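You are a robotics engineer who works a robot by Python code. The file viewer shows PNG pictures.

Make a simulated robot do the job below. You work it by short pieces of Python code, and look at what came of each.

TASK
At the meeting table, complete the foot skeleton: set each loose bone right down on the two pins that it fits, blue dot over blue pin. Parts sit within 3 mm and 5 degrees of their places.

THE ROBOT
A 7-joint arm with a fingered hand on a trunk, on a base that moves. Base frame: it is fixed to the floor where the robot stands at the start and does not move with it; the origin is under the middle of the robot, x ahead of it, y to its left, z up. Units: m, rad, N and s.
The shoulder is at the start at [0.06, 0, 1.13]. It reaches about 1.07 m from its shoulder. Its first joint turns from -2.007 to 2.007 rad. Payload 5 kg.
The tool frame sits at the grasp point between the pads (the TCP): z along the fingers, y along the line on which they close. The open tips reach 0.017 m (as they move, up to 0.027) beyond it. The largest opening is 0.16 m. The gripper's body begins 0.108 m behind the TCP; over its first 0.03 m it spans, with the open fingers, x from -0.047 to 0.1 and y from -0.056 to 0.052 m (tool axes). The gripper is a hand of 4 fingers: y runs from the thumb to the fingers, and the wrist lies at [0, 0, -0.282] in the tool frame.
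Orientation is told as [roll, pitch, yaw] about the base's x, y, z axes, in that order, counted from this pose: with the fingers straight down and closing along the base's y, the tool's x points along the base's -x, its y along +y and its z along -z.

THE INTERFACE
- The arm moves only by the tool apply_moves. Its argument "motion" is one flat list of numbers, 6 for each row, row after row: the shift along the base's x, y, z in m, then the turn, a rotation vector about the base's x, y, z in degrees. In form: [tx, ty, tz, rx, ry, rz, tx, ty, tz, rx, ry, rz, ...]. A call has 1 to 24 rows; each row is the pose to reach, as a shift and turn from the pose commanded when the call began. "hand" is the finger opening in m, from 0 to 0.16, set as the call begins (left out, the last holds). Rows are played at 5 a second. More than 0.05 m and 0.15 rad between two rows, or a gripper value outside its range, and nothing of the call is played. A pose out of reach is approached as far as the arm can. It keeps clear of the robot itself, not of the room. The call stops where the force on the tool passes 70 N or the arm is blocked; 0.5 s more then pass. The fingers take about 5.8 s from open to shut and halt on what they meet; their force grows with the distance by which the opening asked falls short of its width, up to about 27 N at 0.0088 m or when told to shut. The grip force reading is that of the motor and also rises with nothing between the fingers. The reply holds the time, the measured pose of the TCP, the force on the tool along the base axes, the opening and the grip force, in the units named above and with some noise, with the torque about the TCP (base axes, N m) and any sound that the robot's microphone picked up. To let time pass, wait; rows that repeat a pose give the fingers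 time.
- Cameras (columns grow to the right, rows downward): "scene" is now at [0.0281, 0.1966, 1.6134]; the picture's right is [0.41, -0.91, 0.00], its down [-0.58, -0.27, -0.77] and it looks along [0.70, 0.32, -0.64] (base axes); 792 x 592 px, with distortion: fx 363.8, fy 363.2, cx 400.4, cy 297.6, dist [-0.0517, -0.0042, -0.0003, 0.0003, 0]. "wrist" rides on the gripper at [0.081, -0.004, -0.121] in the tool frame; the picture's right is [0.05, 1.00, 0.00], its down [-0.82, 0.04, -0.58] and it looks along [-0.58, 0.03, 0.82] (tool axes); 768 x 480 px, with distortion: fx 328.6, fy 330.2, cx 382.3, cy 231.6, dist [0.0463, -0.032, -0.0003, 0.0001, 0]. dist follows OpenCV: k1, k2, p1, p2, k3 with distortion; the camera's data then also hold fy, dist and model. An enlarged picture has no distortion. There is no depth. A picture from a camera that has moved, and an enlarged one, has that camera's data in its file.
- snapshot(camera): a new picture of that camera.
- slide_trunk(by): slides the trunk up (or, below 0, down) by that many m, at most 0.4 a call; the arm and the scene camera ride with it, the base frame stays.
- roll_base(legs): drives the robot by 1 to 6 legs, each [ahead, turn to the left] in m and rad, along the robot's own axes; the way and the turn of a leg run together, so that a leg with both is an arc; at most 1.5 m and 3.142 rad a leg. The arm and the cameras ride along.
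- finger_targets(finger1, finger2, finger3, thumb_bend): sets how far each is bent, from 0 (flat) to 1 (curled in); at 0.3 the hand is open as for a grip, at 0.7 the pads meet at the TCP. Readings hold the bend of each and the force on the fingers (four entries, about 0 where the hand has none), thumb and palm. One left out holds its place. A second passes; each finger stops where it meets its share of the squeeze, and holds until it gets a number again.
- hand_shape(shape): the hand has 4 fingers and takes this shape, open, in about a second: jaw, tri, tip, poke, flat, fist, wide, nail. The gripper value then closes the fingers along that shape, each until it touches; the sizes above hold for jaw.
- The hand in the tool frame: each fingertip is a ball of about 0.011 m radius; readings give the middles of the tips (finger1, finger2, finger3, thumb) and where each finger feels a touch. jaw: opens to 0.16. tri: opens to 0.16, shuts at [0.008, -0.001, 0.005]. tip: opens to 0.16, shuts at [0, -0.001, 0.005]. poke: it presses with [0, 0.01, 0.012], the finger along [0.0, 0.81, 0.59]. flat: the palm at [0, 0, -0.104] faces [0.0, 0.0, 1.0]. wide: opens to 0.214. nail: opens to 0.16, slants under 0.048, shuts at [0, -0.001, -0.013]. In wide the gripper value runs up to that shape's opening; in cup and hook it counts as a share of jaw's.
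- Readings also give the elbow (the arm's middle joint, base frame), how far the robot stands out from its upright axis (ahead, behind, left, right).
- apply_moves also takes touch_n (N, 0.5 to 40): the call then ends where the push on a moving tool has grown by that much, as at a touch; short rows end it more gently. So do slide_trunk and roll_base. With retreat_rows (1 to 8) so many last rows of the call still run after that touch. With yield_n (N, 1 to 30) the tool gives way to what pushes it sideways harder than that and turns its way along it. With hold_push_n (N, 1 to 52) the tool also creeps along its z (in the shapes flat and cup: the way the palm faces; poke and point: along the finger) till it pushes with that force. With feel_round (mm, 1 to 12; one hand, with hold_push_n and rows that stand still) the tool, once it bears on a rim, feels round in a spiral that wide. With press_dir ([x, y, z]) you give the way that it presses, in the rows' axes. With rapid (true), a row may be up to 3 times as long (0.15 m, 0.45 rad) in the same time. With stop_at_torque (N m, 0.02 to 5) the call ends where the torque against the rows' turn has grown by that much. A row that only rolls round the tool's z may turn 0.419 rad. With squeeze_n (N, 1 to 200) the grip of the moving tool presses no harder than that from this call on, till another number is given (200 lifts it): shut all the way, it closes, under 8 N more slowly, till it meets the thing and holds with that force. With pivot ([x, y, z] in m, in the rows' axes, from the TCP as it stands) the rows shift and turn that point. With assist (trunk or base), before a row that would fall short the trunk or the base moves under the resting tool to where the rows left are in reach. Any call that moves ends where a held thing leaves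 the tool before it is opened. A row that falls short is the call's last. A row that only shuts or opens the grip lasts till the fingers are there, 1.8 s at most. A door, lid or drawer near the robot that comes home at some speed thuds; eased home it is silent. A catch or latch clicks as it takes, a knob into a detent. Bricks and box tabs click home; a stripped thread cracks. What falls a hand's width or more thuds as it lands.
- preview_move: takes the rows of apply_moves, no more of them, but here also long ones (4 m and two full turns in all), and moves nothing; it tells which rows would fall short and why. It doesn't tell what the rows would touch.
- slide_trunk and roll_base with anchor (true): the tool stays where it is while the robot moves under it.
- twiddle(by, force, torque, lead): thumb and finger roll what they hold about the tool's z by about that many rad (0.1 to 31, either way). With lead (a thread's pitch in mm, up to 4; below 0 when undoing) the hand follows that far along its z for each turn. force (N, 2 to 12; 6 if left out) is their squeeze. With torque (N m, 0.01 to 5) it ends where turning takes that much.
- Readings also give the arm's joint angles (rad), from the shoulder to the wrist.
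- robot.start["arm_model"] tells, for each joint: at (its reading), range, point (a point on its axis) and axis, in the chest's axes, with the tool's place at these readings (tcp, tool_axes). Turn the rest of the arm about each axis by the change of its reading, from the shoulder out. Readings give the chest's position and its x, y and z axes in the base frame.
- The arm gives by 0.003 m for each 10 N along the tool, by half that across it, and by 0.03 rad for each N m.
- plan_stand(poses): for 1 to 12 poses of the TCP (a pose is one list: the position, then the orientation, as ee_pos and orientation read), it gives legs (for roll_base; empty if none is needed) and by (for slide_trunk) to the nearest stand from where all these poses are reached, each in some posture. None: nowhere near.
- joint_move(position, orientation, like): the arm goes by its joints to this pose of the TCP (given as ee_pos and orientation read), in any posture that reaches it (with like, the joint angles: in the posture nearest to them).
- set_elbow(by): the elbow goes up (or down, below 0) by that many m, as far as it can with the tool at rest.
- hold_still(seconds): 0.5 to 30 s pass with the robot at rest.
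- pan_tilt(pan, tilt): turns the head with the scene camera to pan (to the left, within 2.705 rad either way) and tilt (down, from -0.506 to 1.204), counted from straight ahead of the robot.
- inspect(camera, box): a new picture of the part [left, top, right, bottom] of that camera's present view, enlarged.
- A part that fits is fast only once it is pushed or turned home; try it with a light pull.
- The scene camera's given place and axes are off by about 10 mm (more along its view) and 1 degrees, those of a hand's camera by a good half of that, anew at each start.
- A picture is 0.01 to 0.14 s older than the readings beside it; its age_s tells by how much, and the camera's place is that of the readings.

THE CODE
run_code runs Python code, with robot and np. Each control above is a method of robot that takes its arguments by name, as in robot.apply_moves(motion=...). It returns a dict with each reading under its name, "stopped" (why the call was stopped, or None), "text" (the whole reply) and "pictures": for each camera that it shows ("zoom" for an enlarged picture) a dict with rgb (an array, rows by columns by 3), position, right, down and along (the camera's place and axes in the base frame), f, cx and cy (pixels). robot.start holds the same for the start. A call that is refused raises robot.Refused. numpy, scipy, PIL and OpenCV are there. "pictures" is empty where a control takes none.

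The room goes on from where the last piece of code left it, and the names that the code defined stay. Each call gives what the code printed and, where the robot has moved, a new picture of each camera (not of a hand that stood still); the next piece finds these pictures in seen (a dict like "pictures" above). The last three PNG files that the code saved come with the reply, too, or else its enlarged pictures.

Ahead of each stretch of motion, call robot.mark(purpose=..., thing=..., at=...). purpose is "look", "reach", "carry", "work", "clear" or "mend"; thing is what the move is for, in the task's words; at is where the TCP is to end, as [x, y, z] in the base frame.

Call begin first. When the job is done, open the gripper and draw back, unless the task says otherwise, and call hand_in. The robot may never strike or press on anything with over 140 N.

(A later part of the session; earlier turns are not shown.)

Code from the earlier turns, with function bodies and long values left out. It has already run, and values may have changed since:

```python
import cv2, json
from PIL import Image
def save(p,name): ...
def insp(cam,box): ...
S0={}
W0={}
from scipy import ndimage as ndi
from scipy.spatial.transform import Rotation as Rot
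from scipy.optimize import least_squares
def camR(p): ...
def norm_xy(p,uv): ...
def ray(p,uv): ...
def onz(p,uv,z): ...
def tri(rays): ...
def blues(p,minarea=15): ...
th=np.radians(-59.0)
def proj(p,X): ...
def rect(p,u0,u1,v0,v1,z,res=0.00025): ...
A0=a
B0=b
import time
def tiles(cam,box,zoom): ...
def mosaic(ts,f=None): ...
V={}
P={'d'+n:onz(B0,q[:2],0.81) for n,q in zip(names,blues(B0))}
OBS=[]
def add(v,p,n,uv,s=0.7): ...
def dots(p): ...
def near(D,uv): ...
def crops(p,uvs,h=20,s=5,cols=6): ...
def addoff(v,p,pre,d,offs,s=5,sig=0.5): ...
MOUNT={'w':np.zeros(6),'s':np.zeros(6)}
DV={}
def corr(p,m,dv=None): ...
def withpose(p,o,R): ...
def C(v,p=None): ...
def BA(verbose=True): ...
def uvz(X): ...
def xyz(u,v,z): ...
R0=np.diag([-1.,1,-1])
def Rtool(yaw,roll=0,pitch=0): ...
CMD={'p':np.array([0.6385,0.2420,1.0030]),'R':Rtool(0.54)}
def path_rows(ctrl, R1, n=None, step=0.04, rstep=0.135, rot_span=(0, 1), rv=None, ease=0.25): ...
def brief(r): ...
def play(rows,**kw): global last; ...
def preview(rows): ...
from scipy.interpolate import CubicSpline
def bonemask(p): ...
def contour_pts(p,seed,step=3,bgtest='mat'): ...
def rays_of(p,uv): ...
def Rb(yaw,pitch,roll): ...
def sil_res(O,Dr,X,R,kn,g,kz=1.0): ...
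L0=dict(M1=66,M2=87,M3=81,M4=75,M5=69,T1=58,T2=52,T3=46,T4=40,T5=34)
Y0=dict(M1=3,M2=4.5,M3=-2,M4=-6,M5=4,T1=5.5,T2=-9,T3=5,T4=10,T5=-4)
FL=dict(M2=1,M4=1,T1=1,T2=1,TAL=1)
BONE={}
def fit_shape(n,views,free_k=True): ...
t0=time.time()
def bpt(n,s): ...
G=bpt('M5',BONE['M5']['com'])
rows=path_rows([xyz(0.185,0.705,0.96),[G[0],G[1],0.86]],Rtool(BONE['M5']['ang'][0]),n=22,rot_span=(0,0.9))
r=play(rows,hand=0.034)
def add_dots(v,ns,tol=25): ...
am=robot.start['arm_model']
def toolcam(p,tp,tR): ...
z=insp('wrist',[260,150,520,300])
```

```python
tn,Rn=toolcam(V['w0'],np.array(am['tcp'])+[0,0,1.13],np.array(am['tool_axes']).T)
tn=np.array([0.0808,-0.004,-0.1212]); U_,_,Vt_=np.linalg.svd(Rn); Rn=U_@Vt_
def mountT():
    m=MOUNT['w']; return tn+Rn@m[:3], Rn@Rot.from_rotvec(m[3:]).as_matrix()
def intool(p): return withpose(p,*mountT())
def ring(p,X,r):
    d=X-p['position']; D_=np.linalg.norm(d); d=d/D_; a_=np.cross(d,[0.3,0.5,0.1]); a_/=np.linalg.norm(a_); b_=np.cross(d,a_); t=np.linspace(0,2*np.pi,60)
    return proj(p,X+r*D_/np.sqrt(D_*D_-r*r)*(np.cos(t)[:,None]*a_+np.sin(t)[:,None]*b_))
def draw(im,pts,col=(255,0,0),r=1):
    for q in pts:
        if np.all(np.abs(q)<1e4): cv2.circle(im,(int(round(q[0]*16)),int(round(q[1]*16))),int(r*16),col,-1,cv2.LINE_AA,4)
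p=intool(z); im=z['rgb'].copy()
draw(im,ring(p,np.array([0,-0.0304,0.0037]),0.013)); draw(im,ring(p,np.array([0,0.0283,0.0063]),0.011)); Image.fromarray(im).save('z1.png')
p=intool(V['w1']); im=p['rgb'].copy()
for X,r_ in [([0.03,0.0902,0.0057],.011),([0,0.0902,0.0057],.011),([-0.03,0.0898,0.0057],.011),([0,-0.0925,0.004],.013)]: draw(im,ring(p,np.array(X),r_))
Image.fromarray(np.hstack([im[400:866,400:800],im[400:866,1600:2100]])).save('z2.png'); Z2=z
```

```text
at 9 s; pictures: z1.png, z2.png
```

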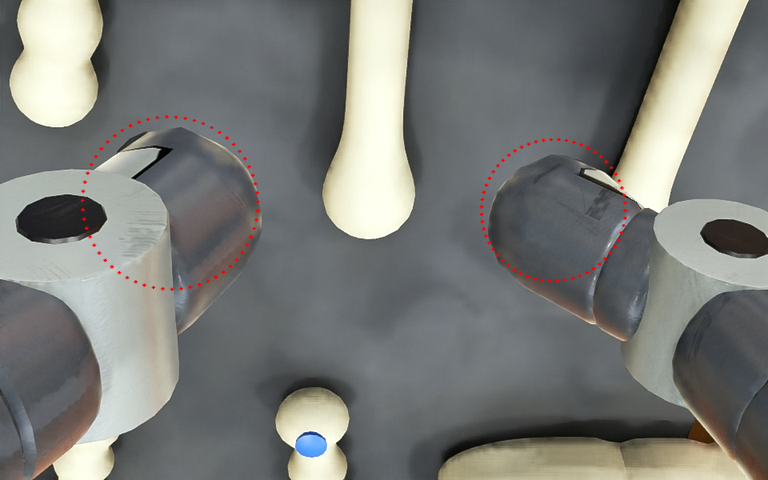

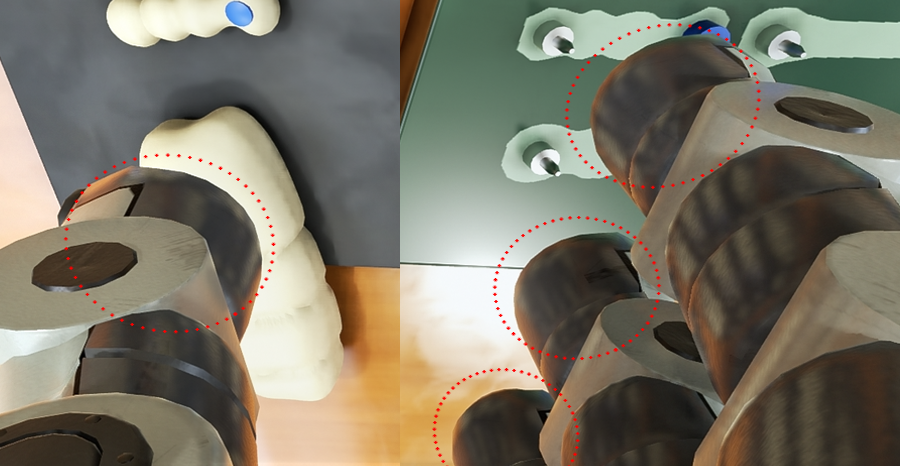

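```python
def hp(im,s1=2,s2=20):
    g=im.astype(np.float32).mean(2); return cv2.GaussianBlur(g,(0,0),s1)-cv2.GaussianBlur(g,(0,0),s2)
def zscan(v1,v2,box,zs,mask=None,s1=2,s2=20):
    out=[]
    for z_ in zs:
        a_,b_=rect(C(v1),*box,z_),rect(C(v2),*box,z_); A,B=hp(a_,s1,s2),hp(b_,s1,s2); out.append(np.corrcoef(A.ravel(),B.ravel())[0,1])
    i=int(np.argmax(out)); return round(zs[i],4),round(out[i],2)
for box in [(0.15,0.22,0.595,0.625),(0.14,0.22,0.726,0.755),(0.23,0.285,0.67,0.73)]:
    print('mat',zscan('w1','w2',box,np.arange(0.775,0.79,0.0002)),zscan('s1','w2',box,np.arange(0.775,0.79,0.0002)))
for box in [(-0.22,-0.18,0.64,0.70),(-0.22,-0.195,0.61,0.70)]:
    print('board',zscan('w1','s1',box,np.arange(0.785,0.80,0.0002)),zscan('w1','s0',box,np.arange(0.785,0.80,0.0002)))
for n in L0:
    if n!='M1': fit_shape(n,[C(v) for v in ('s0','s1','w0','w1','w2')],False)
Image.fromarray(np.zeros((8,8,3),np.uint8)).save('n.png')
```

```text
mat (np.float64(0.79), np.float64(0.25)) (np.float64(0.79), np.float64(-0.1))
mat (np.float64(0.786), np.float64(0.38)) (np.float64(0.7848), np.float64(0.4))
mat (np.float64(0.79), np.float64(0.65)) (np.float64(0.79), np.float64(0.45))
board (np.float64(0.7948), np.float64(1.0)) (np.float64(0.7954), np.float64(1.0))
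board (np.float64(0.795), np.float64(1.0)) (np.float64(0.7954), np.float64(1.0))
M2 [166, 137, 399, 256, 0] X [0.1085 0.6469 0.7918] ypr 184.0 -0.2 -0.0 h 10.4 kz 1.000 ends -8.9 98.0 len 106.9 com 43.7 r1 10.9@0.2 r2 10.4@87.9 med 0.04
M3 [144, 121, 399, 196, 293] X [0.152  0.7762 0.7917] ypr -3.2 -0.3 -0.7 h 10.2 kz 1.000 ends -8.8 92.0 len 100.8 com 40.4 r1 10.9@0.2 r2 10.3@81.4 med 0.05
M4 [160, 130, 399, 0, 353] X [0.2305 0.5748 0.7916] ypr 173.9 0.0 -0.1 h 10.5 kz 1.000 ends -8.8 86.1 len 94.9 com 37.8 r1 10.9@0.2 r2 10.5@75.7 med 0.03
M5 [133, 112, 399, 196, 315] X [0.1574 0.7065 0.7916] ypr 3.9 -0.0 -0.1 h 10.3 kz 1.000 ends -8.8 81.4 len 90.2 com 35.4 r1 10.9@0.3 r2 10.4@71.0 med 0.04
T1 [122, 103, 399, 178, 0] X [0.0935 0.7124 0.7934] ypr 186.9 0.0 1.1 h 12.0 kz 1.000 ends -10.5 69.8 len 80.3 com 28.4 r1 12.9@-0.2 r2 11.6@58.0 med 0.05
T2 [110, 536, 62, 176, 107] X [0.3464 0.6391 0.7913] ypr 169.9 0.4 0.5 h 8.9 kz 1.000 ends -8.0 61.1 len 69.1 com 26.0 r1 9.9@-0.1 r2 9.1@52.2 med 0.09
T3 [107, 86, 142, 0, 0] X [0.0417 0.5764 0.7913] ypr 5.9 0.2 -2.2 h 8.6 kz 1.000 ends -8.2 55.0 len 63.3 com 22.9 r1 9.8@-0.5 r2 8.9@46.2 med 0.09
T4 [82, 536, 54, 126, 128] X [0.3013 0.7053 0.7912] ypr 9.9 -0.1 -0.1 h 9.1 kz 1.000 ends -8.1 49.0 len 57.1 com 19.3 r1 9.8@-0.3 r2 9.0@40.2 med 0.08
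T5 [85, 69, 399, 136, 194] X [0.1759 0.6463 0.7909] ypr -8.1 0.2 0.2 h 9.4 kz 1.000 ends -7.9 43.2 len 51.2 com 16.7 r1 9.9@0.0 r2 9.0@34.1 med 0.04
at 9 s; pictures: n.png
```

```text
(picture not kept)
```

```python
X,e=tri([ray(C('w1'),(1461,695.5)),ray(C('s1'),(898.5,156)),ray(C('s0',B0),(47,171))]); print(uvz(X),e)
X,e=tri([ray(C('s0',S0['b2']),(367,138.5)),ray(C('w0',W0['a']),(343,411))]); print(uvz(X),e)
# blue pin model fit: silhouette of collar + pin + cone
def pin_sdf(q,par):
    rc,hc,rp,hp_,ht,rt=par; rho=np.hypot(q[...,0],q[...,1]); z_=q[...,2]
    def seg(a_,b_):
        a_=np.array(a_);b_=np.array(b_);d=b_-a_;t=np.clip(((rho-a_[0])*d[0]+(z_-a_[1])*d[1])/(d@d),0,1); return np.hypot(rho-a_[0]-t*d[0],z_-a_[1]-t*d[1])
    pts=[(0,0),(rc,0),(rc,hc),(rp,hc),(rp,hp_),(rt,ht),(0,ht)]
    d=np.min([seg(pts[i],pts[i+1]) for i in range(6)],0)
    ins=(z_>0)&(z_<ht)&(rho<np.where(z_<hc,rc,np.interp(z_,[hp_,ht],[rp,rt]))); return np.where(ins,-d,d)
def pin_res(O,Dr,X,par):
    o=(O-X)*1000; zs=np.unique(np.r_[np.arange(-1.5,par[4]+1.5,0.25)]); t=(zs[None]-o[:,2:])/Dr[:,2:]
    return pin_sdf(o[:,None]+t[...,None]*Dr[:,None],par).min(1)
def blue_edge(p,X):
    c=proj(p,X+[0,0,0.006])[0]; s=int(0.022*p['f']/((X-p['position'])@p['along'])); h,w=p['rgb'].shape[:2]
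    if not(s*.6<c[0]<w-s*.6 and s*.6<c[1]<h-s*.6): return np.zeros((0,2))
    x0,y0=max(0,int(c[0])-s),max(0,int(c[1])-s); im=p['rgb'][y0:y0+2*s,x0:x0+2*s].astype(np.float32); k=3
    im=cv2.resize(im,None,fx=k,fy=k,interpolation=cv2.INTER_CUBIC)
    m=ndi.binary_fill_holes((im[...,2]>im[...,1]+12)&(im[...,0]<115)); l,n=ndi.label(m); i=l[int((c[1]-y0)*k),int((c[0]-x0)*k)]
    if i==0: return np.zeros((0,2))
    e=max(cv2.findContours((l==i).astype(np.uint8),cv2.RETR_EXTERNAL,cv2.CHAIN_APPROX_NONE)[0],key=len)[:,0]
    e=e[::max(1,len(e)//90)]; return (e+.5)/k-.5+[x0,y0]
bn=['T1','M1','T2','M2','TAL','T3','M3','T4','M4','TAR','M5','T5']
BP={n:onz(C('s0',A0),q[:2],0.802) for n,q in zip(bn,blues(A0))}
ZB=0.7948
for n in ['T5','T4','T3','M3','M2','M1']:
    X0=np.r_[BP[n][:2],ZB]; rr=[rays_of(C(v),blue_edge(C(v),X0)) for v in ('s0','s1','w1')]; O=np.vstack([q[0] for q in rr]); Dr=np.vstack([q[1] for q in rr])
    s=least_squares(lambda x:np.r_[pin_res(O,Dr,X0+x[:3]/1000,x[3:]),(x[8]-1)],[0,0,0,6,8,3,14,17,1],loss='soft_l1',f_scale=0.2,diff_step=None)
    print(n,uvz(X0+s.x[:3]/1000),s.x[3:].round(2),np.median(abs(s.fun)).round(2),'spacing',np.linalg.norm((X0+s.x[:3]/1000-P['s'+n])[:2]).round(4))
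Image.fromarray(np.zeros((8,8,3),np.uint8)).save('n.png')
```

```text
[0.0005 0.8114 0.7858] [np.float64(0.00032550421650311644), np.float64(0.0006407159399986781), np.float64(0.00035813699742818735)]
[0.3988 0.8106 0.7851] [np.float64(0.0002799872492075658), np.float64(0.00027998724920772833)]
T5 [-0.1509  0.5842  0.7946] [ 5.8   6.95  3.37 13.4  11.89  1.  ] 0.07 spacing 0.0342
T4 [-0.1425  0.6285  0.7885] [ 2.03  9.38 14.61  7.5   7.5   1.  ] 0.0 spacing 0.0423
T3 [-0.1326  0.6563  0.7949] [ 5.82  7.99  3.19 13.17 16.75  1.  ] 0.05 spacing 0.0462
M3 [-0.2395  0.659   0.795 ] [ 5.81  7.72  3.12 13.2  16.99  0.98] 0.09 spacing 0.0821
M2 [-0.2365  0.6891  0.7951] [ 5.87  7.41  3.04 13.38 16.75  0.98] 0.1 spacing 0.0881
M1 [-0.2395  0.7251  0.7952] [ 5.86  7.26  3.22 12.4  16.93  0.67] 0.1 spacing 0.0663
at 9 s; pictures: n.png
```

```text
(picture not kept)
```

```python
def toolpose(pc):
    t,R=mountT(); Rt=camR(pc)@R.T; return pc['position']-Rt@t,Rt
def blank(): Image.fromarray(np.zeros((8,8,3),np.uint8)).save('n.png')
tp,tR=toolpose(C('w2')); print('true-cmd',tp-CMD['p'],Rot.from_matrix(tR@CMD['R'].T).as_rotvec())
G=bpt('M5',BONE['M5']['com']); pin_t=np.array([0,0.0005,0])
d=G-(tp+tR@pin_t); print(d)
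zs=np.r_[0.85,0.838,0.826,0.816,0.811,0.8085,np.arange(0.807,0.7985,-0.001)]
rows=np.zeros((len(zs),6)); rows[:,2]=zs-CMD['p'][2]; rows[:,:2]=np.minimum(1,np.arange(1,len(zs)+1)/3)[:,None]*d[:2]
r=play(rows,touch_n=2.5); print(r['text'])
V['w3']=mosaic(tiles('wrist',[100,60,680,400],3)); blank()
```

```text
true-cmd [-0.0003 -0.0007  0.0006] [-0.0015 -0.0002  0.0009]
[ 0.0019  0.0007 -0.069 ]
stopped: None | t 13.2 | uvz [0.1919 0.7094 0.7983] [-0.001, -0.002, -0.958] | F [-0.3, -0.3, -0.3] T [0.02, -0.02, 0.03] | w 0.0341 gf 0.0 [0.0, 0.0, 0.0, 0.0, 0.0, 0.1]
   tips [[0.0297, 0.1242, -0.0145], [-0.0004, 0.029, 0.0065], [-0.029, 0.1234, -0.0147], [0.0002, -0.0304, 0.0037]] bend [0.02, 0.61, 0.02, 0.61] q [0.117, 0.754, -0.218, 1.822, 0.087, 0.688, -0.747]
    {"joints allow a turn about the tool's z of": [4.887, -2.967]}
time_s: 13.2
ee_pos: [0.7069, 0.2009, 0.7983]
orientation: [-0.001, -0.002, -0.958]
ft_force: [-0.3, -0.3, -0.3]
ft_torque: [0.02, -0.02, 0.03]
gripper_width: 0.0341
grasp_force: 0.0
shape: tip
bend: [0.02, 0.61, 0.02, 0.61]
finger forces: [0.0, 0.0, 0.0, 0.0, 0.0, 0.1]
fingertips: [[0.0297, 0.1242, -0.0145], [-0.0004, 0.029, 0.0065], [-0.029, 0.1234, -0.0147], [0.0002, -0.0304, 0.0037]]
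joint angles: [0.117, 0.754, -0.218, 1.822, 0.087, 0.688, -0.747]
elbow: [0.4563, 0.1801, 1.386]
joints allow a turn about the tool's z of: [4.887, -2.967]
trunk travel left (down, up): [-0.739, 0.251]
robot x, y, heading: [0.1346, 0.0378, 0.54]
stands out: [0.717, 0.302, 0.345, 0.345]
chest position: [0.1351, 0.0367, 1.1295]
chest axes: [[0.8571, 0.5152, -0.0001], [-0.5152, 0.8571, 0.0], [0.0001, 0.0001, 1.0]]
head pan, tilt: [-0.201, 0.948]
at 13 s; pictures: scene, wrist, n.png
```

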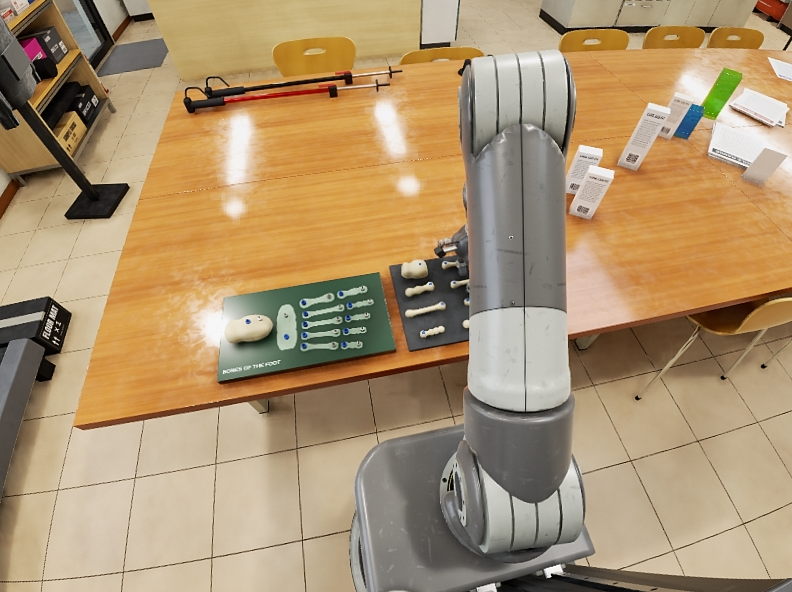

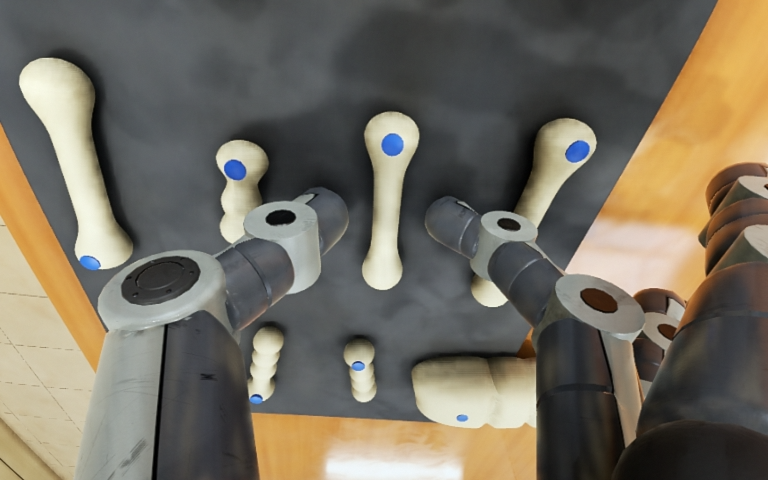

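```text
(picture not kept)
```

```python
add_dots('w3',['M4','T5','M5','M3','T4','TAR'])
BA()
for n in ['dM5','dTAR','dT3','sM5','sT1']: print(n,uvz(P[n]))
tp,tR=toolpose(C('w3')); print('true-cmd',tp-CMD['p'],Rot.from_matrix(tR@CMD['R'].T).as_rotvec())
z=insp('wrist',[260,100,520,300]); save(z,'z1.png')
```

```text
T5 [ 8.2 -2.1]; M5 [ 4.6 -0.3]; M3 [0.3 0.1]; T4 [ 2.5 -3.4]; 
mount w [-0.0028  0.0023 -0.0005  0.0078  0.0063  0.0022] +- [0.0011 0.0025 0.0032 0.0019 0.0026 0.0032]
mount s [ 0.0035 -0.0062  0.02   -0.0242 -0.0018  0.004 ]
s0 22 rms 0.24 max 0.63 sT4 [ 0.0002  0.0001  0.0001  0.0002 -0.0002  0.0001]
s1 21 rms 0.34 max 0.93 sM4 [-0.0001 -0.     -0.0001 -0.0003  0.0006 -0.0001]
w0 6 rms 0.21 max 0.42 dT4 [-0.0003 -0.0007 -0.0003 -0.0011  0.0006 -0.0005]
w1 17 rms 0.29 max 0.82 sT4 [ 0.0001  0.0006 -0.0004  0.0013  0.0018  0.0001]
w2 7 rms 0.17 max 0.38 dT2 [ 0.0004  0.0001  0.0002 -0.0008 -0.0004 -0.0001]
w3 4 rms 0.11 max 0.23 dT5 [-0.0003 -0.      0.0006 -0.0003  0.0003  0.0007]
dM5 [0.1576 0.7067 0.8013]
dTAR [0.3275 0.7758 0.8142]
dT3 [0.0416 0.5768 0.7993]
sM5 [-0.1756  0.5879  0.8111]
sT1 [-0.084   0.7388  0.8111]
true-cmd [ 0.0001 -0.0005 -0.0004] [-0.0022 -0.0005  0.0008]
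at 13 s; pictures: z1.png
```

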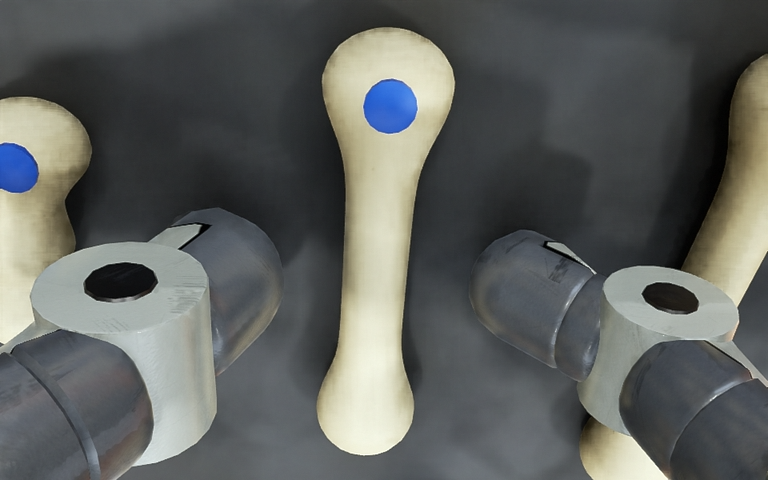

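```python
rows=np.zeros((10,6)); rows[:,2]=-0.0008*np.arange(1,11)
r=play(rows,touch_n=2.5); print(r['text'])
V['w4']=mosaic(tiles('wrist',[40,40,680,470],3)); 
z=insp('wrist',[260,100,520,300]); save(z,'z1.png')
```

```text
!! stopped; planned end [0.1923 0.7091 0.791 ]
stopped: stopped in row 5: the force on the tool changed by as much as was asked; the commanded pose now lies on the row's line, as far along as the tool got | t 14.7 | uvz [0.1924 0.7093 0.7974] [-0.003, -0.002, -0.958] | F [0.8, 0.2, 1.0] T [-0.03, 0.04, 0.0] | w 0.0341 gf 0.2 [0.0, 0.0, 0.0, 0.1, 0.8, 0.0]
   tips [[0.0297, 0.1242, -0.0145], [-0.0004, 0.029, 0.0065], [-0.029, 0.1234, -0.0147], [0.0002, -0.0304, 0.0037]] bend [0.02, 0.61, 0.02, 0.61] q [0.117, 0.757, -0.218, 1.82, 0.089, 0.688, -0.745]
    {'touch': [None, None, None, [0.0016, -0.0335, 0.0197]], "joints allow a turn about the tool's z of": [4.887, -2.967], 'stopped in row 5': "the force on the tool changed by as much as was asked; the commanded pose now lies on the row's line, as far along as the tool got"}
time_s: 14.7
ee_pos: [0.7071, 0.2004, 0.7974]
orientation: [-0.003, -0.002, -0.958]
ft_force: [0.8, 0.2, 1.0]
ft_torque: [-0.03, 0.04, 0.0]
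gripper_width: 0.0341
grasp_force: 0.2
shape: tip
bend: [0.02, 0.61, 0.02, 0.61]
finger forces: [0.0, 0.0, 0.0, 0.1, 0.8, 0.0]
fingertips: [[0.0297, 0.1242, -0.0145], [-0.0004, 0.029, 0.0065], [-0.029, 0.1234, -0.0147], [0.0002, -0.0304, 0.0037]]
touch: [-, -, -, [0.0016, -0.0335, 0.0197]]
joint angles: [0.117, 0.757, -0.218, 1.82, 0.089, 0.688, -0.745]
elbow: [0.4547, 0.1796, 1.3869]
joints allow a turn about the tool's z of: [4.887, -2.967]
trunk travel left (down, up): [-0.739, 0.251]
robot x, y, heading: [0.1346, 0.0378, 0.54]
stands out: [0.717, 0.302, 0.345, 0.345]
chest position: [0.135, 0.0367, 1.1295]
chest axes: [[0.8571, 0.5152, -0.0001], [-0.5152, 0.8571, 0.0], [0.0, 0.0, 1.0]]
head pan, tilt: [-0.201, 0.948]
stopped in row 5: the force on the tool changed by as much as was asked; the commanded pose now lies on the row's line, as far along as the tool got
at 15 s; pictures: scene, wrist, z1.png
```

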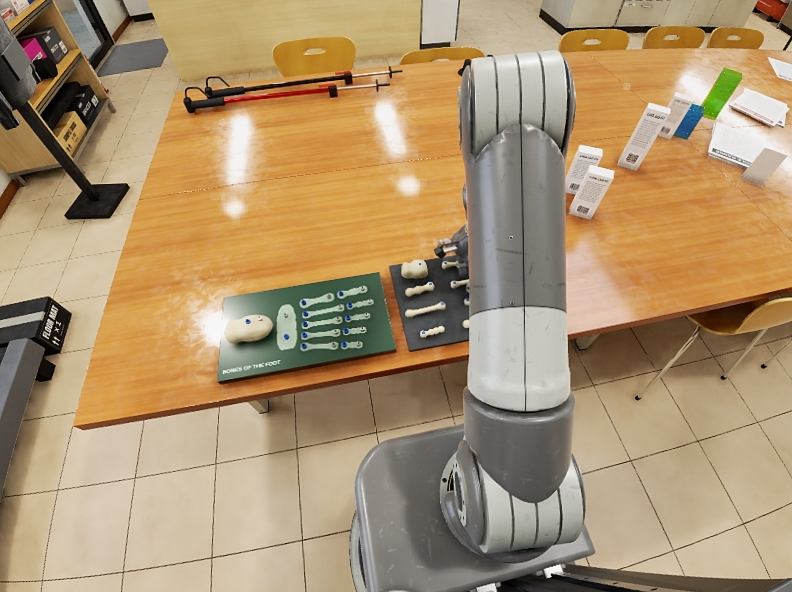

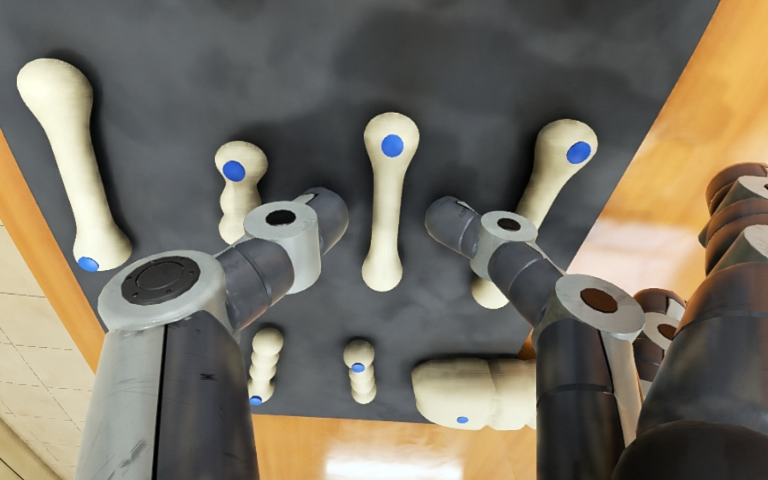

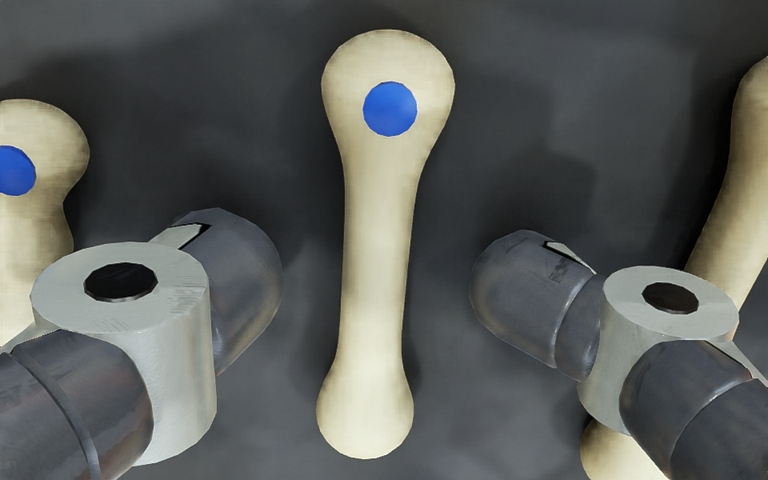

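```python
CMD['p'][2]=0.7976
add('w1',V['w1'],'cL',(1461,695.5),1.5); add('s1',V['s1'],'cL',(898.5,156),1.5); add('s0',B0,'cL',(47,171),1.5); P['cL']=xyz(0.0005,0.8114,0.785)
add('s0',S0['b2'],'cR',(367,138.5),1.5); add('w0',W0['a'],'cR',(343,411),1.5); P['cR']=xyz(0.3988,0.8106,0.785)
PRI={'cL':(0.7807,0.0004),'cR':(0.7807,0.0004)}
def BA(verbose=True):
    vs=sorted({o[0] for o in OBS}); ps=sorted({o[1] for o in OBS}); pi={n:i for i,n in enumerate(ps)}
    g={v:(np.array([pi[o[1]] for o in OBS if o[0]==v]),np.array([o[2:5] for o in OBS if o[0]==v])) for v in vs}
    planes=[[pi[n] for n in ps if n[0]==c and n[1:]!='TAL'] for c in 'sbo']
    x0=np.concatenate([MOUNT['w'],MOUNT['s']]+[DV.get(v,np.zeros(6)) for v in vs]+[P[n] for n in ps])
    def f(x,det=False):
        m={'w':x[:6],'s':x[6:12]}; dv=x[12:12+6*len(vs)].reshape(-1,6); X=x[12+6*len(vs):].reshape(-1,3)
        res=[m['w']/([.005]*3+[.008]*3),m['s']/([.01,.01,.02]+[.015]*3)]; dd={}
        for v,d in zip(vs,dv):
            o,R=corr(V[v],m[v[0]],d); idx,ob=g[v]; c=(X[idx]-o)@R
            e=(c[:,:2]/c[:,2:]-ob[:,:2])/ob[:,2:]; dd[v]=e; res.append((e/(1+(e**2).sum(1,keepdims=True)/16)**.25).ravel()); res.append(d/([.001]*3+[.002]*3))
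        for pl in planes:
            if len(pl)>1: res.append((X[pl,2]-X[pl,2].mean())/0.00007)
        res.append(np.array([(X[pi[n],2]-z_)/s_ for n,(z_,s_) in PRI.items()]))
        return dd if det else np.concatenate(res)
    s=least_squares(f,x0,x_scale=0.001); x=s.x
    MOUNT['w'],MOUNT['s']=x[:6],x[6:12]
    for i,v in enumerate(vs): DV[v]=x[12+6*i:18+6*i]
    for n,X in zip(ps,x[12+6*len(vs):].reshape(-1,3)): P[n]=X
    sd=np.sqrt(np.diag(np.linalg.pinv(s.jac.T@s.jac)))
    print('mount w',MOUNT['w'],'+-',sd[:6]); print('mount s',MOUNT['s'])
    if verbose:
        for v,e in f(x,True).items(): print(v,len(e),'rms %.2f max %.2f'%(np.sqrt((e**2).mean()),abs(e).max()),ps[g[v][0][np.argmax(abs(e).max(1))]],DV[v])
add_dots('w4',['M4','T5','M5','M3','T4','TAR'])
BA()
for n in ['dM5','dTAR','dT3','sM5','sT1','cL','cR']: print(n,uvz(P[n]))
for n in L0:
    if n!='M1': fit_shape(n,[C(v) for v in ('s0','s1','w0','w1','w2')+(('w4',) if n in('M5','M4','T4') else ())],False)
tp,tR=toolpose(C('w4')); print('true-cmd',tp-CMD['p'],Rot.from_matrix(tR@CMD['R'].T).as_rotvec())
print('COM in tool',tR.T@(bpt('M5',BONE['M5']['com'])-tp))
p=intool(Z2); im=Z2['rgb'].copy()
draw(im,ring(p,np.array([0,-0.0304,0.0037]),0.013)); draw(im,ring(p,np.array([0,0.0283,0.0063]),0.011)); Image.fromarray(im).save('z1.png')
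```

```text
M4 [-5.7 -9. ]; T5 [ -5.9 -11.7]; M5 [ -5.2 -12.1]; M3 [ -4.3 -11.6]; T4 [-3.7 -6.8]; TAR [-3.  -5.9]; 
mount w [-0.0024  0.0003  0.0026  0.008   0.0059  0.0022] +- [0.001  0.0011 0.0014 0.0019 0.0025 0.0031]
mount s [ 0.0031 -0.0039  0.0235 -0.0245 -0.0017  0.0041]
s0 24 rms 0.24 max 0.69 sT4 [-0.0001 -0.      0.0002  0.      0.0001  0.0001]
s1 22 rms 0.35 max 0.97 sM4 [ 0.0001  0.     -0.0002 -0.0001  0.0004 -0.0001]
w0 7 rms 0.24 max 0.57 dT4 [-0.0004 -0.0007 -0.0004 -0.0011  0.0007 -0.0004]
w1 18 rms 0.29 max 0.83 sT4 [ 0.0002  0.0006 -0.0007  0.0013  0.0018 -0.    ]
w2 7 rms 0.15 max 0.41 dT2 [-0.      0.0003  0.0001 -0.0008 -0.0003 -0.0002]
w3 4 rms 0.09 max 0.17 dT5 [-0.0007  0.0002  0.0004 -0.0003  0.0004  0.0005]
w4 6 rms 0.13 max 0.27 dT5 [ 0.0009 -0.0004  0.0005 -0.0002 -0.0002  0.0003]
dM5 [0.1573 0.7069 0.7974]
dTAR [0.3272 0.7759 0.8103]
dT3 [0.0414 0.5771 0.7955]
sM5 [-0.1758  0.5882  0.8072]
sT1 [-0.0842  0.739   0.8072]
cL [0.0002 0.8124 0.7807]
cR [0.399  0.811  0.7807]
M2 [166, 137, 399, 256, 0] X [0.1083 0.6473 0.7873] ypr 184.0 -0.2 -0.0 h 10.5 kz 1.000 ends -8.9 98.1 len 107.0 com 43.7 r1 10.9@0.2 r2 10.4@88.0 med 0.04
M3 [144, 121, 399, 196, 293] X [0.1519 0.7768 0.787 ] ypr -3.3 -0.3 -0.5 h 10.3 kz 1.000 ends -8.8 92.1 len 100.9 com 40.5 r1 10.9@0.2 r2 10.3@81.5 med 0.05
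M4 [160, 130, 399, 0, 353, 447] X [0.2304 0.575  0.7872] ypr 173.9 0.1 0.1 h 10.5 kz 1.000 ends -8.7 86.1 len 94.9 com 37.7 r1 10.9@0.2 r2 10.5@76.0 med 0.04
M5 [133, 112, 399, 196, 315, 400] X [0.1573 0.7069 0.7871] ypr 3.9 -0.1 -0.1 h 10.4 kz 1.000 ends -8.8 81.4 len 90.2 com 35.4 r1 11.0@0.3 r2 10.5@71.1 med 0.03
T1 [122, 103, 399, 178, 0] X [0.0933 0.7128 0.7889] ypr 186.9 0.0 1.1 h 12.0 kz 1.000 ends -10.5 69.8 len 80.3 com 28.5 r1 12.9@-0.2 r2 11.6@58.1 med 0.05
T2 [110, 536, 62, 176, 107] X [0.3464 0.6393 0.7869] ypr 169.9 0.4 0.5 h 8.9 kz 1.000 ends -8.0 61.1 len 69.2 com 26.0 r1 9.9@-0.1 r2 9.1@52.2 med 0.09
T3 [107, 86, 142, 0, 0] X [0.0414 0.5767 0.7868] ypr 5.9 0.2 -2.2 h 8.7 kz 1.000 ends -8.2 55.1 len 63.3 com 22.9 r1 9.9@-0.5 r2 8.9@46.3 med 0.09
T4 [82, 536, 54, 126, 128, 147] X [0.3013 0.7056 0.7868] ypr 9.9 -0.1 0.1 h 9.1 kz 1.000 ends -8.2 49.0 len 57.2 com 19.4 r1 9.9@-0.1 r2 9.0@40.3 med 0.08
T5 [85, 69, 399, 136, 194] X [0.1757 0.6466 0.7864] ypr -8.1 0.2 0.2 h 9.3 kz 1.000 ends -7.9 43.2 len 51.2 com 16.8 r1 10.0@0.0 r2 9.0@34.1 med 0.04
true-cmd [-0.0003 -0.0001 -0.0002] [-0.0025  0.0005  0.0006]
COM in tool [-0.0003  0.0006  0.0103]
at 15 s; pictures: z1.png
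```

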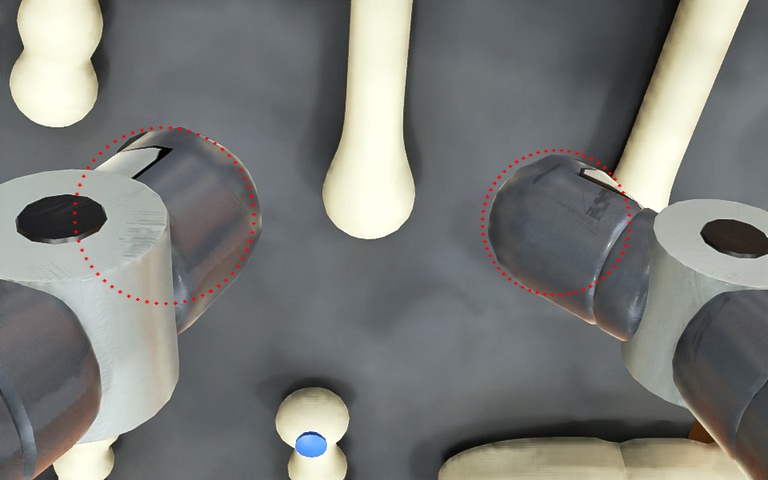

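```python
r=play([[0,0,0.0005,0,0,0]]*8,hand=0.0,squeeze_n=9)
def dot_uv(p,X,tol=60):
    D=dots(p)
    if not len(D): return None
    q=proj(p,X)[0]; w=near(D,q); return w if np.linalg.norm(w-q)<tol else None
def fit_pose(n,views,X0,R0_,edges=None,dts=None,gate=3,verbose=True):
    b_=BONE[n]; O=[];Dr=[];dr=[]
    for i,p in enumerate(views):
        e=contour_pts(p,proj(p,X0+R0_[:,0]*b_['com']/1000)[0]) if edges is None else edges[i]
        if len(e): o,d=rays_of(p,e); O.append(o); Dr.append(d)
        q=dot_uv(p,X0+R0_[:,2]*b_['h']/1000) if dts is None else dts[i]
        if q is not None: dr.append(ray(p,q))
    O=np.vstack(O);Dr=np.vstack(Dr); X,R=X0,R0_
    for gt in (gate,0.6,0.3):
        k=abs(sil_res(O,Dr,X,R,b_['kn'],b_['g']))<gt
        def unp(x): return X+x[:3]/1000,R@Rot.from_rotvec(x[3:]/50).as_matrix()
        def f(x):
            X1,R1=unp(x); Dd=X1+R1[:,2]*b_['h']/1000
            return np.concatenate([sil_res(O[k],Dr[k],X1,R1,b_['kn'],b_['g'])]+[np.cross(Dd-o,d)*2000 for o,d in dr]+[x[3:4]*0.02])
        s=least_squares(f,np.zeros(6),loss='soft_l1',f_scale=0.15,diff_step=None); X,R=unp(s.x)
    if verbose: print(' fit',n,'pts',int(k.sum()),'/',len(k),'dots',len(dr),'med %.3f'%np.median(abs(s.fun[:k.sum()])),'dot res',(s.fun[k.sum():-1]/2).round(2))
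    return X,R
def show_in_tool(n,X,R):
    print(' in tool: blue end',(X*1000).round(1),'com',((X+R[:,0]*BONE[n]['com']/1000)*1000).round(1),'axis',R[:,0].round(3),'up',R[:,2].round(3))
X0=tR.T@(BONE['M5']['X']-tp); R0b=tR.T@BONE['M5']['R']; show_in_tool('M5',X0,R0b)
z=insp('wrist',[260,100,520,300]); save(z,'z1.png')
HX,HR=fit_pose('M5',[intool(z)],X0,R0b); show_in_tool('M5',HX,HR)
```

```text
stopped: None | t 17.4 | uvz [0.1924 0.7091 0.7978] [-0.001, -0.002, -0.958] | F [-0.5, -0.3, -0.5] T [-0.01, 0.02, 0.0] | w 0.0078 gf 4.8 [0.1, 3.6, 0.1, 0.0, 3.6, 0.0]
   tips [[0.0304, 0.1114, -0.0036], [-0.0002, 0.0129, 0.0064], [-0.0301, 0.1088, -0.0034], [0.0001, -0.0178, 0.0037]] bend [0.13, 0.69, 0.15, 0.67] q [0.119, 0.756, -0.218, 1.822, 0.089, 0.686, -0.745]
    {'mean force': [0.03, -0.07, -0.11], 'touch': [None, [-0.0001, 0.0054, 0.009], None, [0.0001, -0.0077, 0.0087]], "joints allow a turn about the tool's z of": [4.887, -2.967]}
 in tool: blue end [35.1  0.6 10.3] com [-0.3  0.6 10.3] axis [-1.    -0.001 -0.   ] up [ 0.    -0.001 -1.   ]
 fit M5 pts 272 / 372 dots 1 med 0.027 dot res [ 0.    0.06 -0.  ]
 in tool: blue end [35.1 -0.5 10.3] com [-0.3 -0.5 10.3] axis [-1.    -0.     0.001] up [-0.001  0.035 -0.999]
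at 17 s; pictures: scene, wrist, z1.png
```

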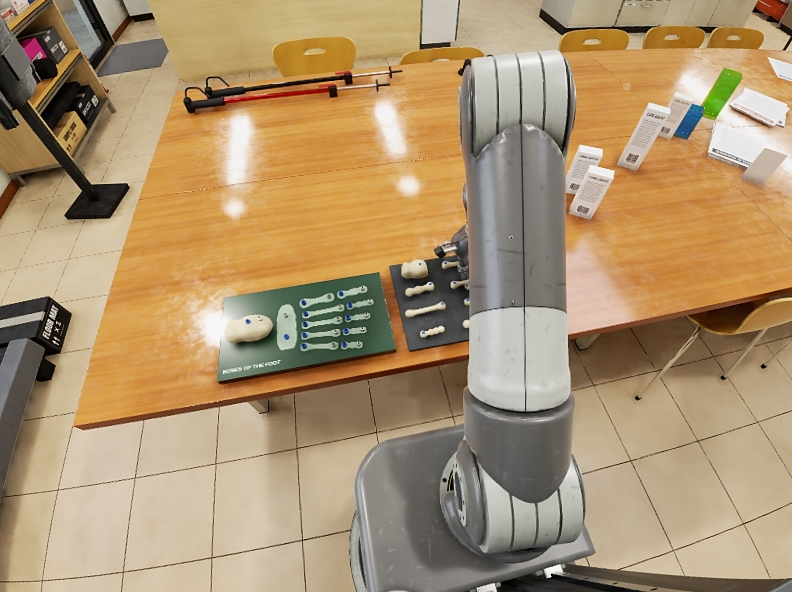

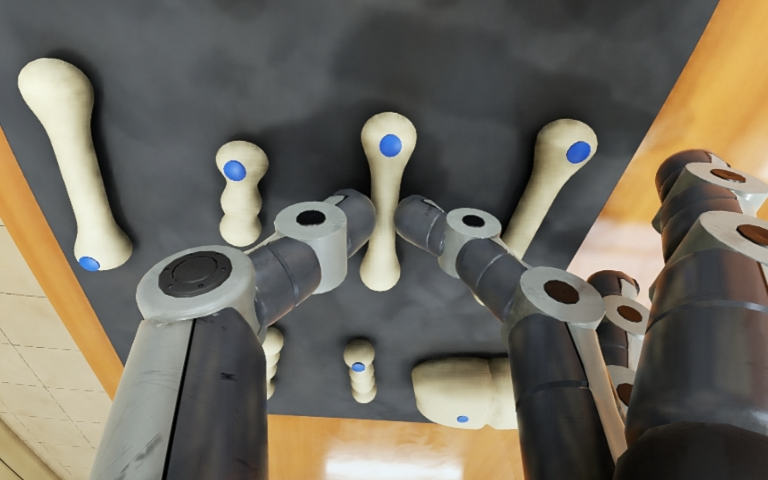

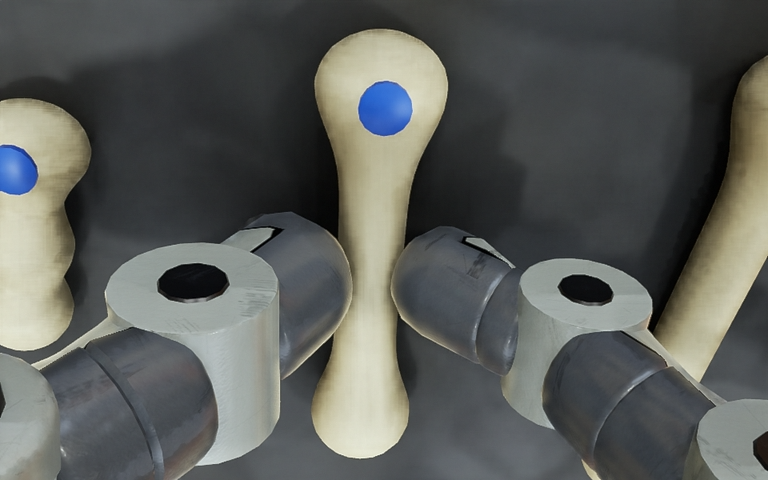

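```python
PAR=[5.85,7.8,3.1,13.2,16.9,1.0]; ZT=P['sM5'][2]; ZB=ZT-0.0169
for n in bn:
    if n=='TAL': continue
    X0=onz(C('s0',A0),blues(A0)[bn.index(n)][:2],ZB+0.007); X0[2]=ZB
    rr=[rays_of(C(v),e) for v in ('s0','s1','w1') for e in [blue_edge(C(v),X0)] if len(e) and not(v=='w1' and n in('T2','T1','M4'))]; O=np.vstack([q[0] for q in rr]); Dr=np.vstack([q[1] for q in rr])
    s=least_squares(lambda x:pin_res(O,Dr,X0+np.r_[x-1,0]/1000,PAR),[1.,1.],loss='soft_l1',f_scale=0.2)
    BP[n]=X0+np.r_[s.x-1,0]/1000; d=P['s'+n]-BP[n]
    print(n,uvz(BP[n]),np.median(abs(s.fun)).round(2),'spacing %.1f yaw %.1f'%(1000*np.hypot(*d[:2]),np.degrees(np.arctan2(d[1],d[0])-th)))
def target(n,lift=0.0):
    d=P['s'+n]-BP[n]; R=Rb(np.arctan2(d[1],d[0]),0,0); hb=BONE[n].get('hb',None)
    if hb is None: hb=BONE[n]['hb']=bpt(n,BONE[n]['com'])[2]-0.7807
    return BP[n]+[0,0,0.008+hb+lift],R
def tool_for(n,HX,HR,lift):
    X,R=target(n,lift); Rt=R@HR.T; return X-Rt@HX,Rt
Tp,TR=tool_for('M5',HX,HR,0.017); print(uvz(Tp),Rot.from_matrix(TR@R0).as_euler('xyz'))
p0=CMD['p'].copy()
rows=path_rows([p0+[0,0,0.07],[(p0[0]+Tp[0])/2,(p0[1]+Tp[1])/2,0.875],[Tp[0],Tp[1],0.868],Tp],TR,n=20,ease=0.4,rot_span=(0.2,0.9)); print(rows[:7])
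robot.mark(purpose='carry',thing='loose bone (fifth metatarsal)',at=[float(Tp[0]),float(Tp[1]),float(Tp[2]-0.017)])
r=play(rows)
V['w5']=mosaic(tiles('wrist',[100,0,768,440],3))
z=insp('wrist',[260,100,520,300]); save(z,'z1.png')
c=proj(C('s1',seen['scene']),Tp-[0,0,0.01])[0]; zs_=insp('scene',[int(c[0]-66),int(c[1]-49),int(c[0]+66),int(c[1]+49)]); save(zs_,'z2.png')
```

```text
T1 [-0.1422  0.734   0.7903] 0.12 spacing 58.3 yaw 4.9
M1 [-0.2399  0.7256  0.7903] 0.13 spacing 66.3 yaw 4.7
T2 [-0.124   0.6936  0.7903] 0.08 spacing 52.3 yaw 1.6
M2 [-0.237   0.6897  0.7903] 0.1 spacing 88.3 yaw 1.8
T3 [-0.133   0.6568  0.7903] 0.06 spacing 46.3 yaw -1.8
M3 [-0.2401  0.6596  0.7903] 0.1 spacing 82.3 yaw -1.7
T4 [-0.1424  0.6207  0.7903] 0.09 spacing 40.3 yaw -5.4
M4 [-0.2431  0.6295  0.7903] 0.13 spacing 76.3 yaw -5.1
TAR [-0.287   0.6335  0.7903] 0.13 spacing 61.6 yaw 89.8
M5 [-0.2461  0.5995  0.7903] 0.14 spacing 71.2 yaw -9.0
T5 [-0.1513  0.5845  0.7903] 0.12 spacing 34.2 yaw -9.4
[-0.2115  0.5941  0.832 ] [ 0.0346 -0.0011 -1.1876]
[[-0.      0.      0.0025  0.     -0.     -0.    ]
 [-0.0004  0.0004  0.0099  0.     -0.     -0.    ]
 [-0.0022  0.0021  0.022   0.     -0.     -0.    ]
 [-0.0076  0.0072  0.0376  0.     -0.     -0.    ]
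 [-0.0191  0.0178  0.0533  0.0309 -0.0616 -0.4495]
 [-0.0369  0.0345  0.0651  0.0998 -0.1985 -1.4498]
 [-0.0598  0.056   0.0717  0.1691 -0.3364 -2.4566]]
!! stopped; planned end [-0.2115  0.5941  0.832 ]
stopped: stopped in row 15: the held thing left the tool; the commanded pose is now the measured one | t 20.8 | uvz [-0.1547  0.6106  0.8677] [0.029, -0.002, -1.132] | F [-0.2, 0.3, 0.6] T [0.04, 0.03, 0.0] | w 0.0 gf 5.0 [0.1, 0.1, 0.0, 0.0, 0.1, 0.0]
   tips [[0.0303, 0.1238, -0.0139], [0.0005, 0.0085, 0.0071], [-0.0297, 0.1246, -0.0144], [0.0, -0.0129, 0.0041]] bend [0.02, 0.71, 0.02, 0.7] q [-0.707, 0.48, -0.302, 2.112, 0.065, 0.646, 0.18]
    {"joints allow a turn about the tool's z of": [4.189, -4.014], 'stopped in row 15': 'the held thing left the tool; the commanded pose is now the measured one'}
at 21 s; pictures: scene, wrist, z1.png, z2.png
```

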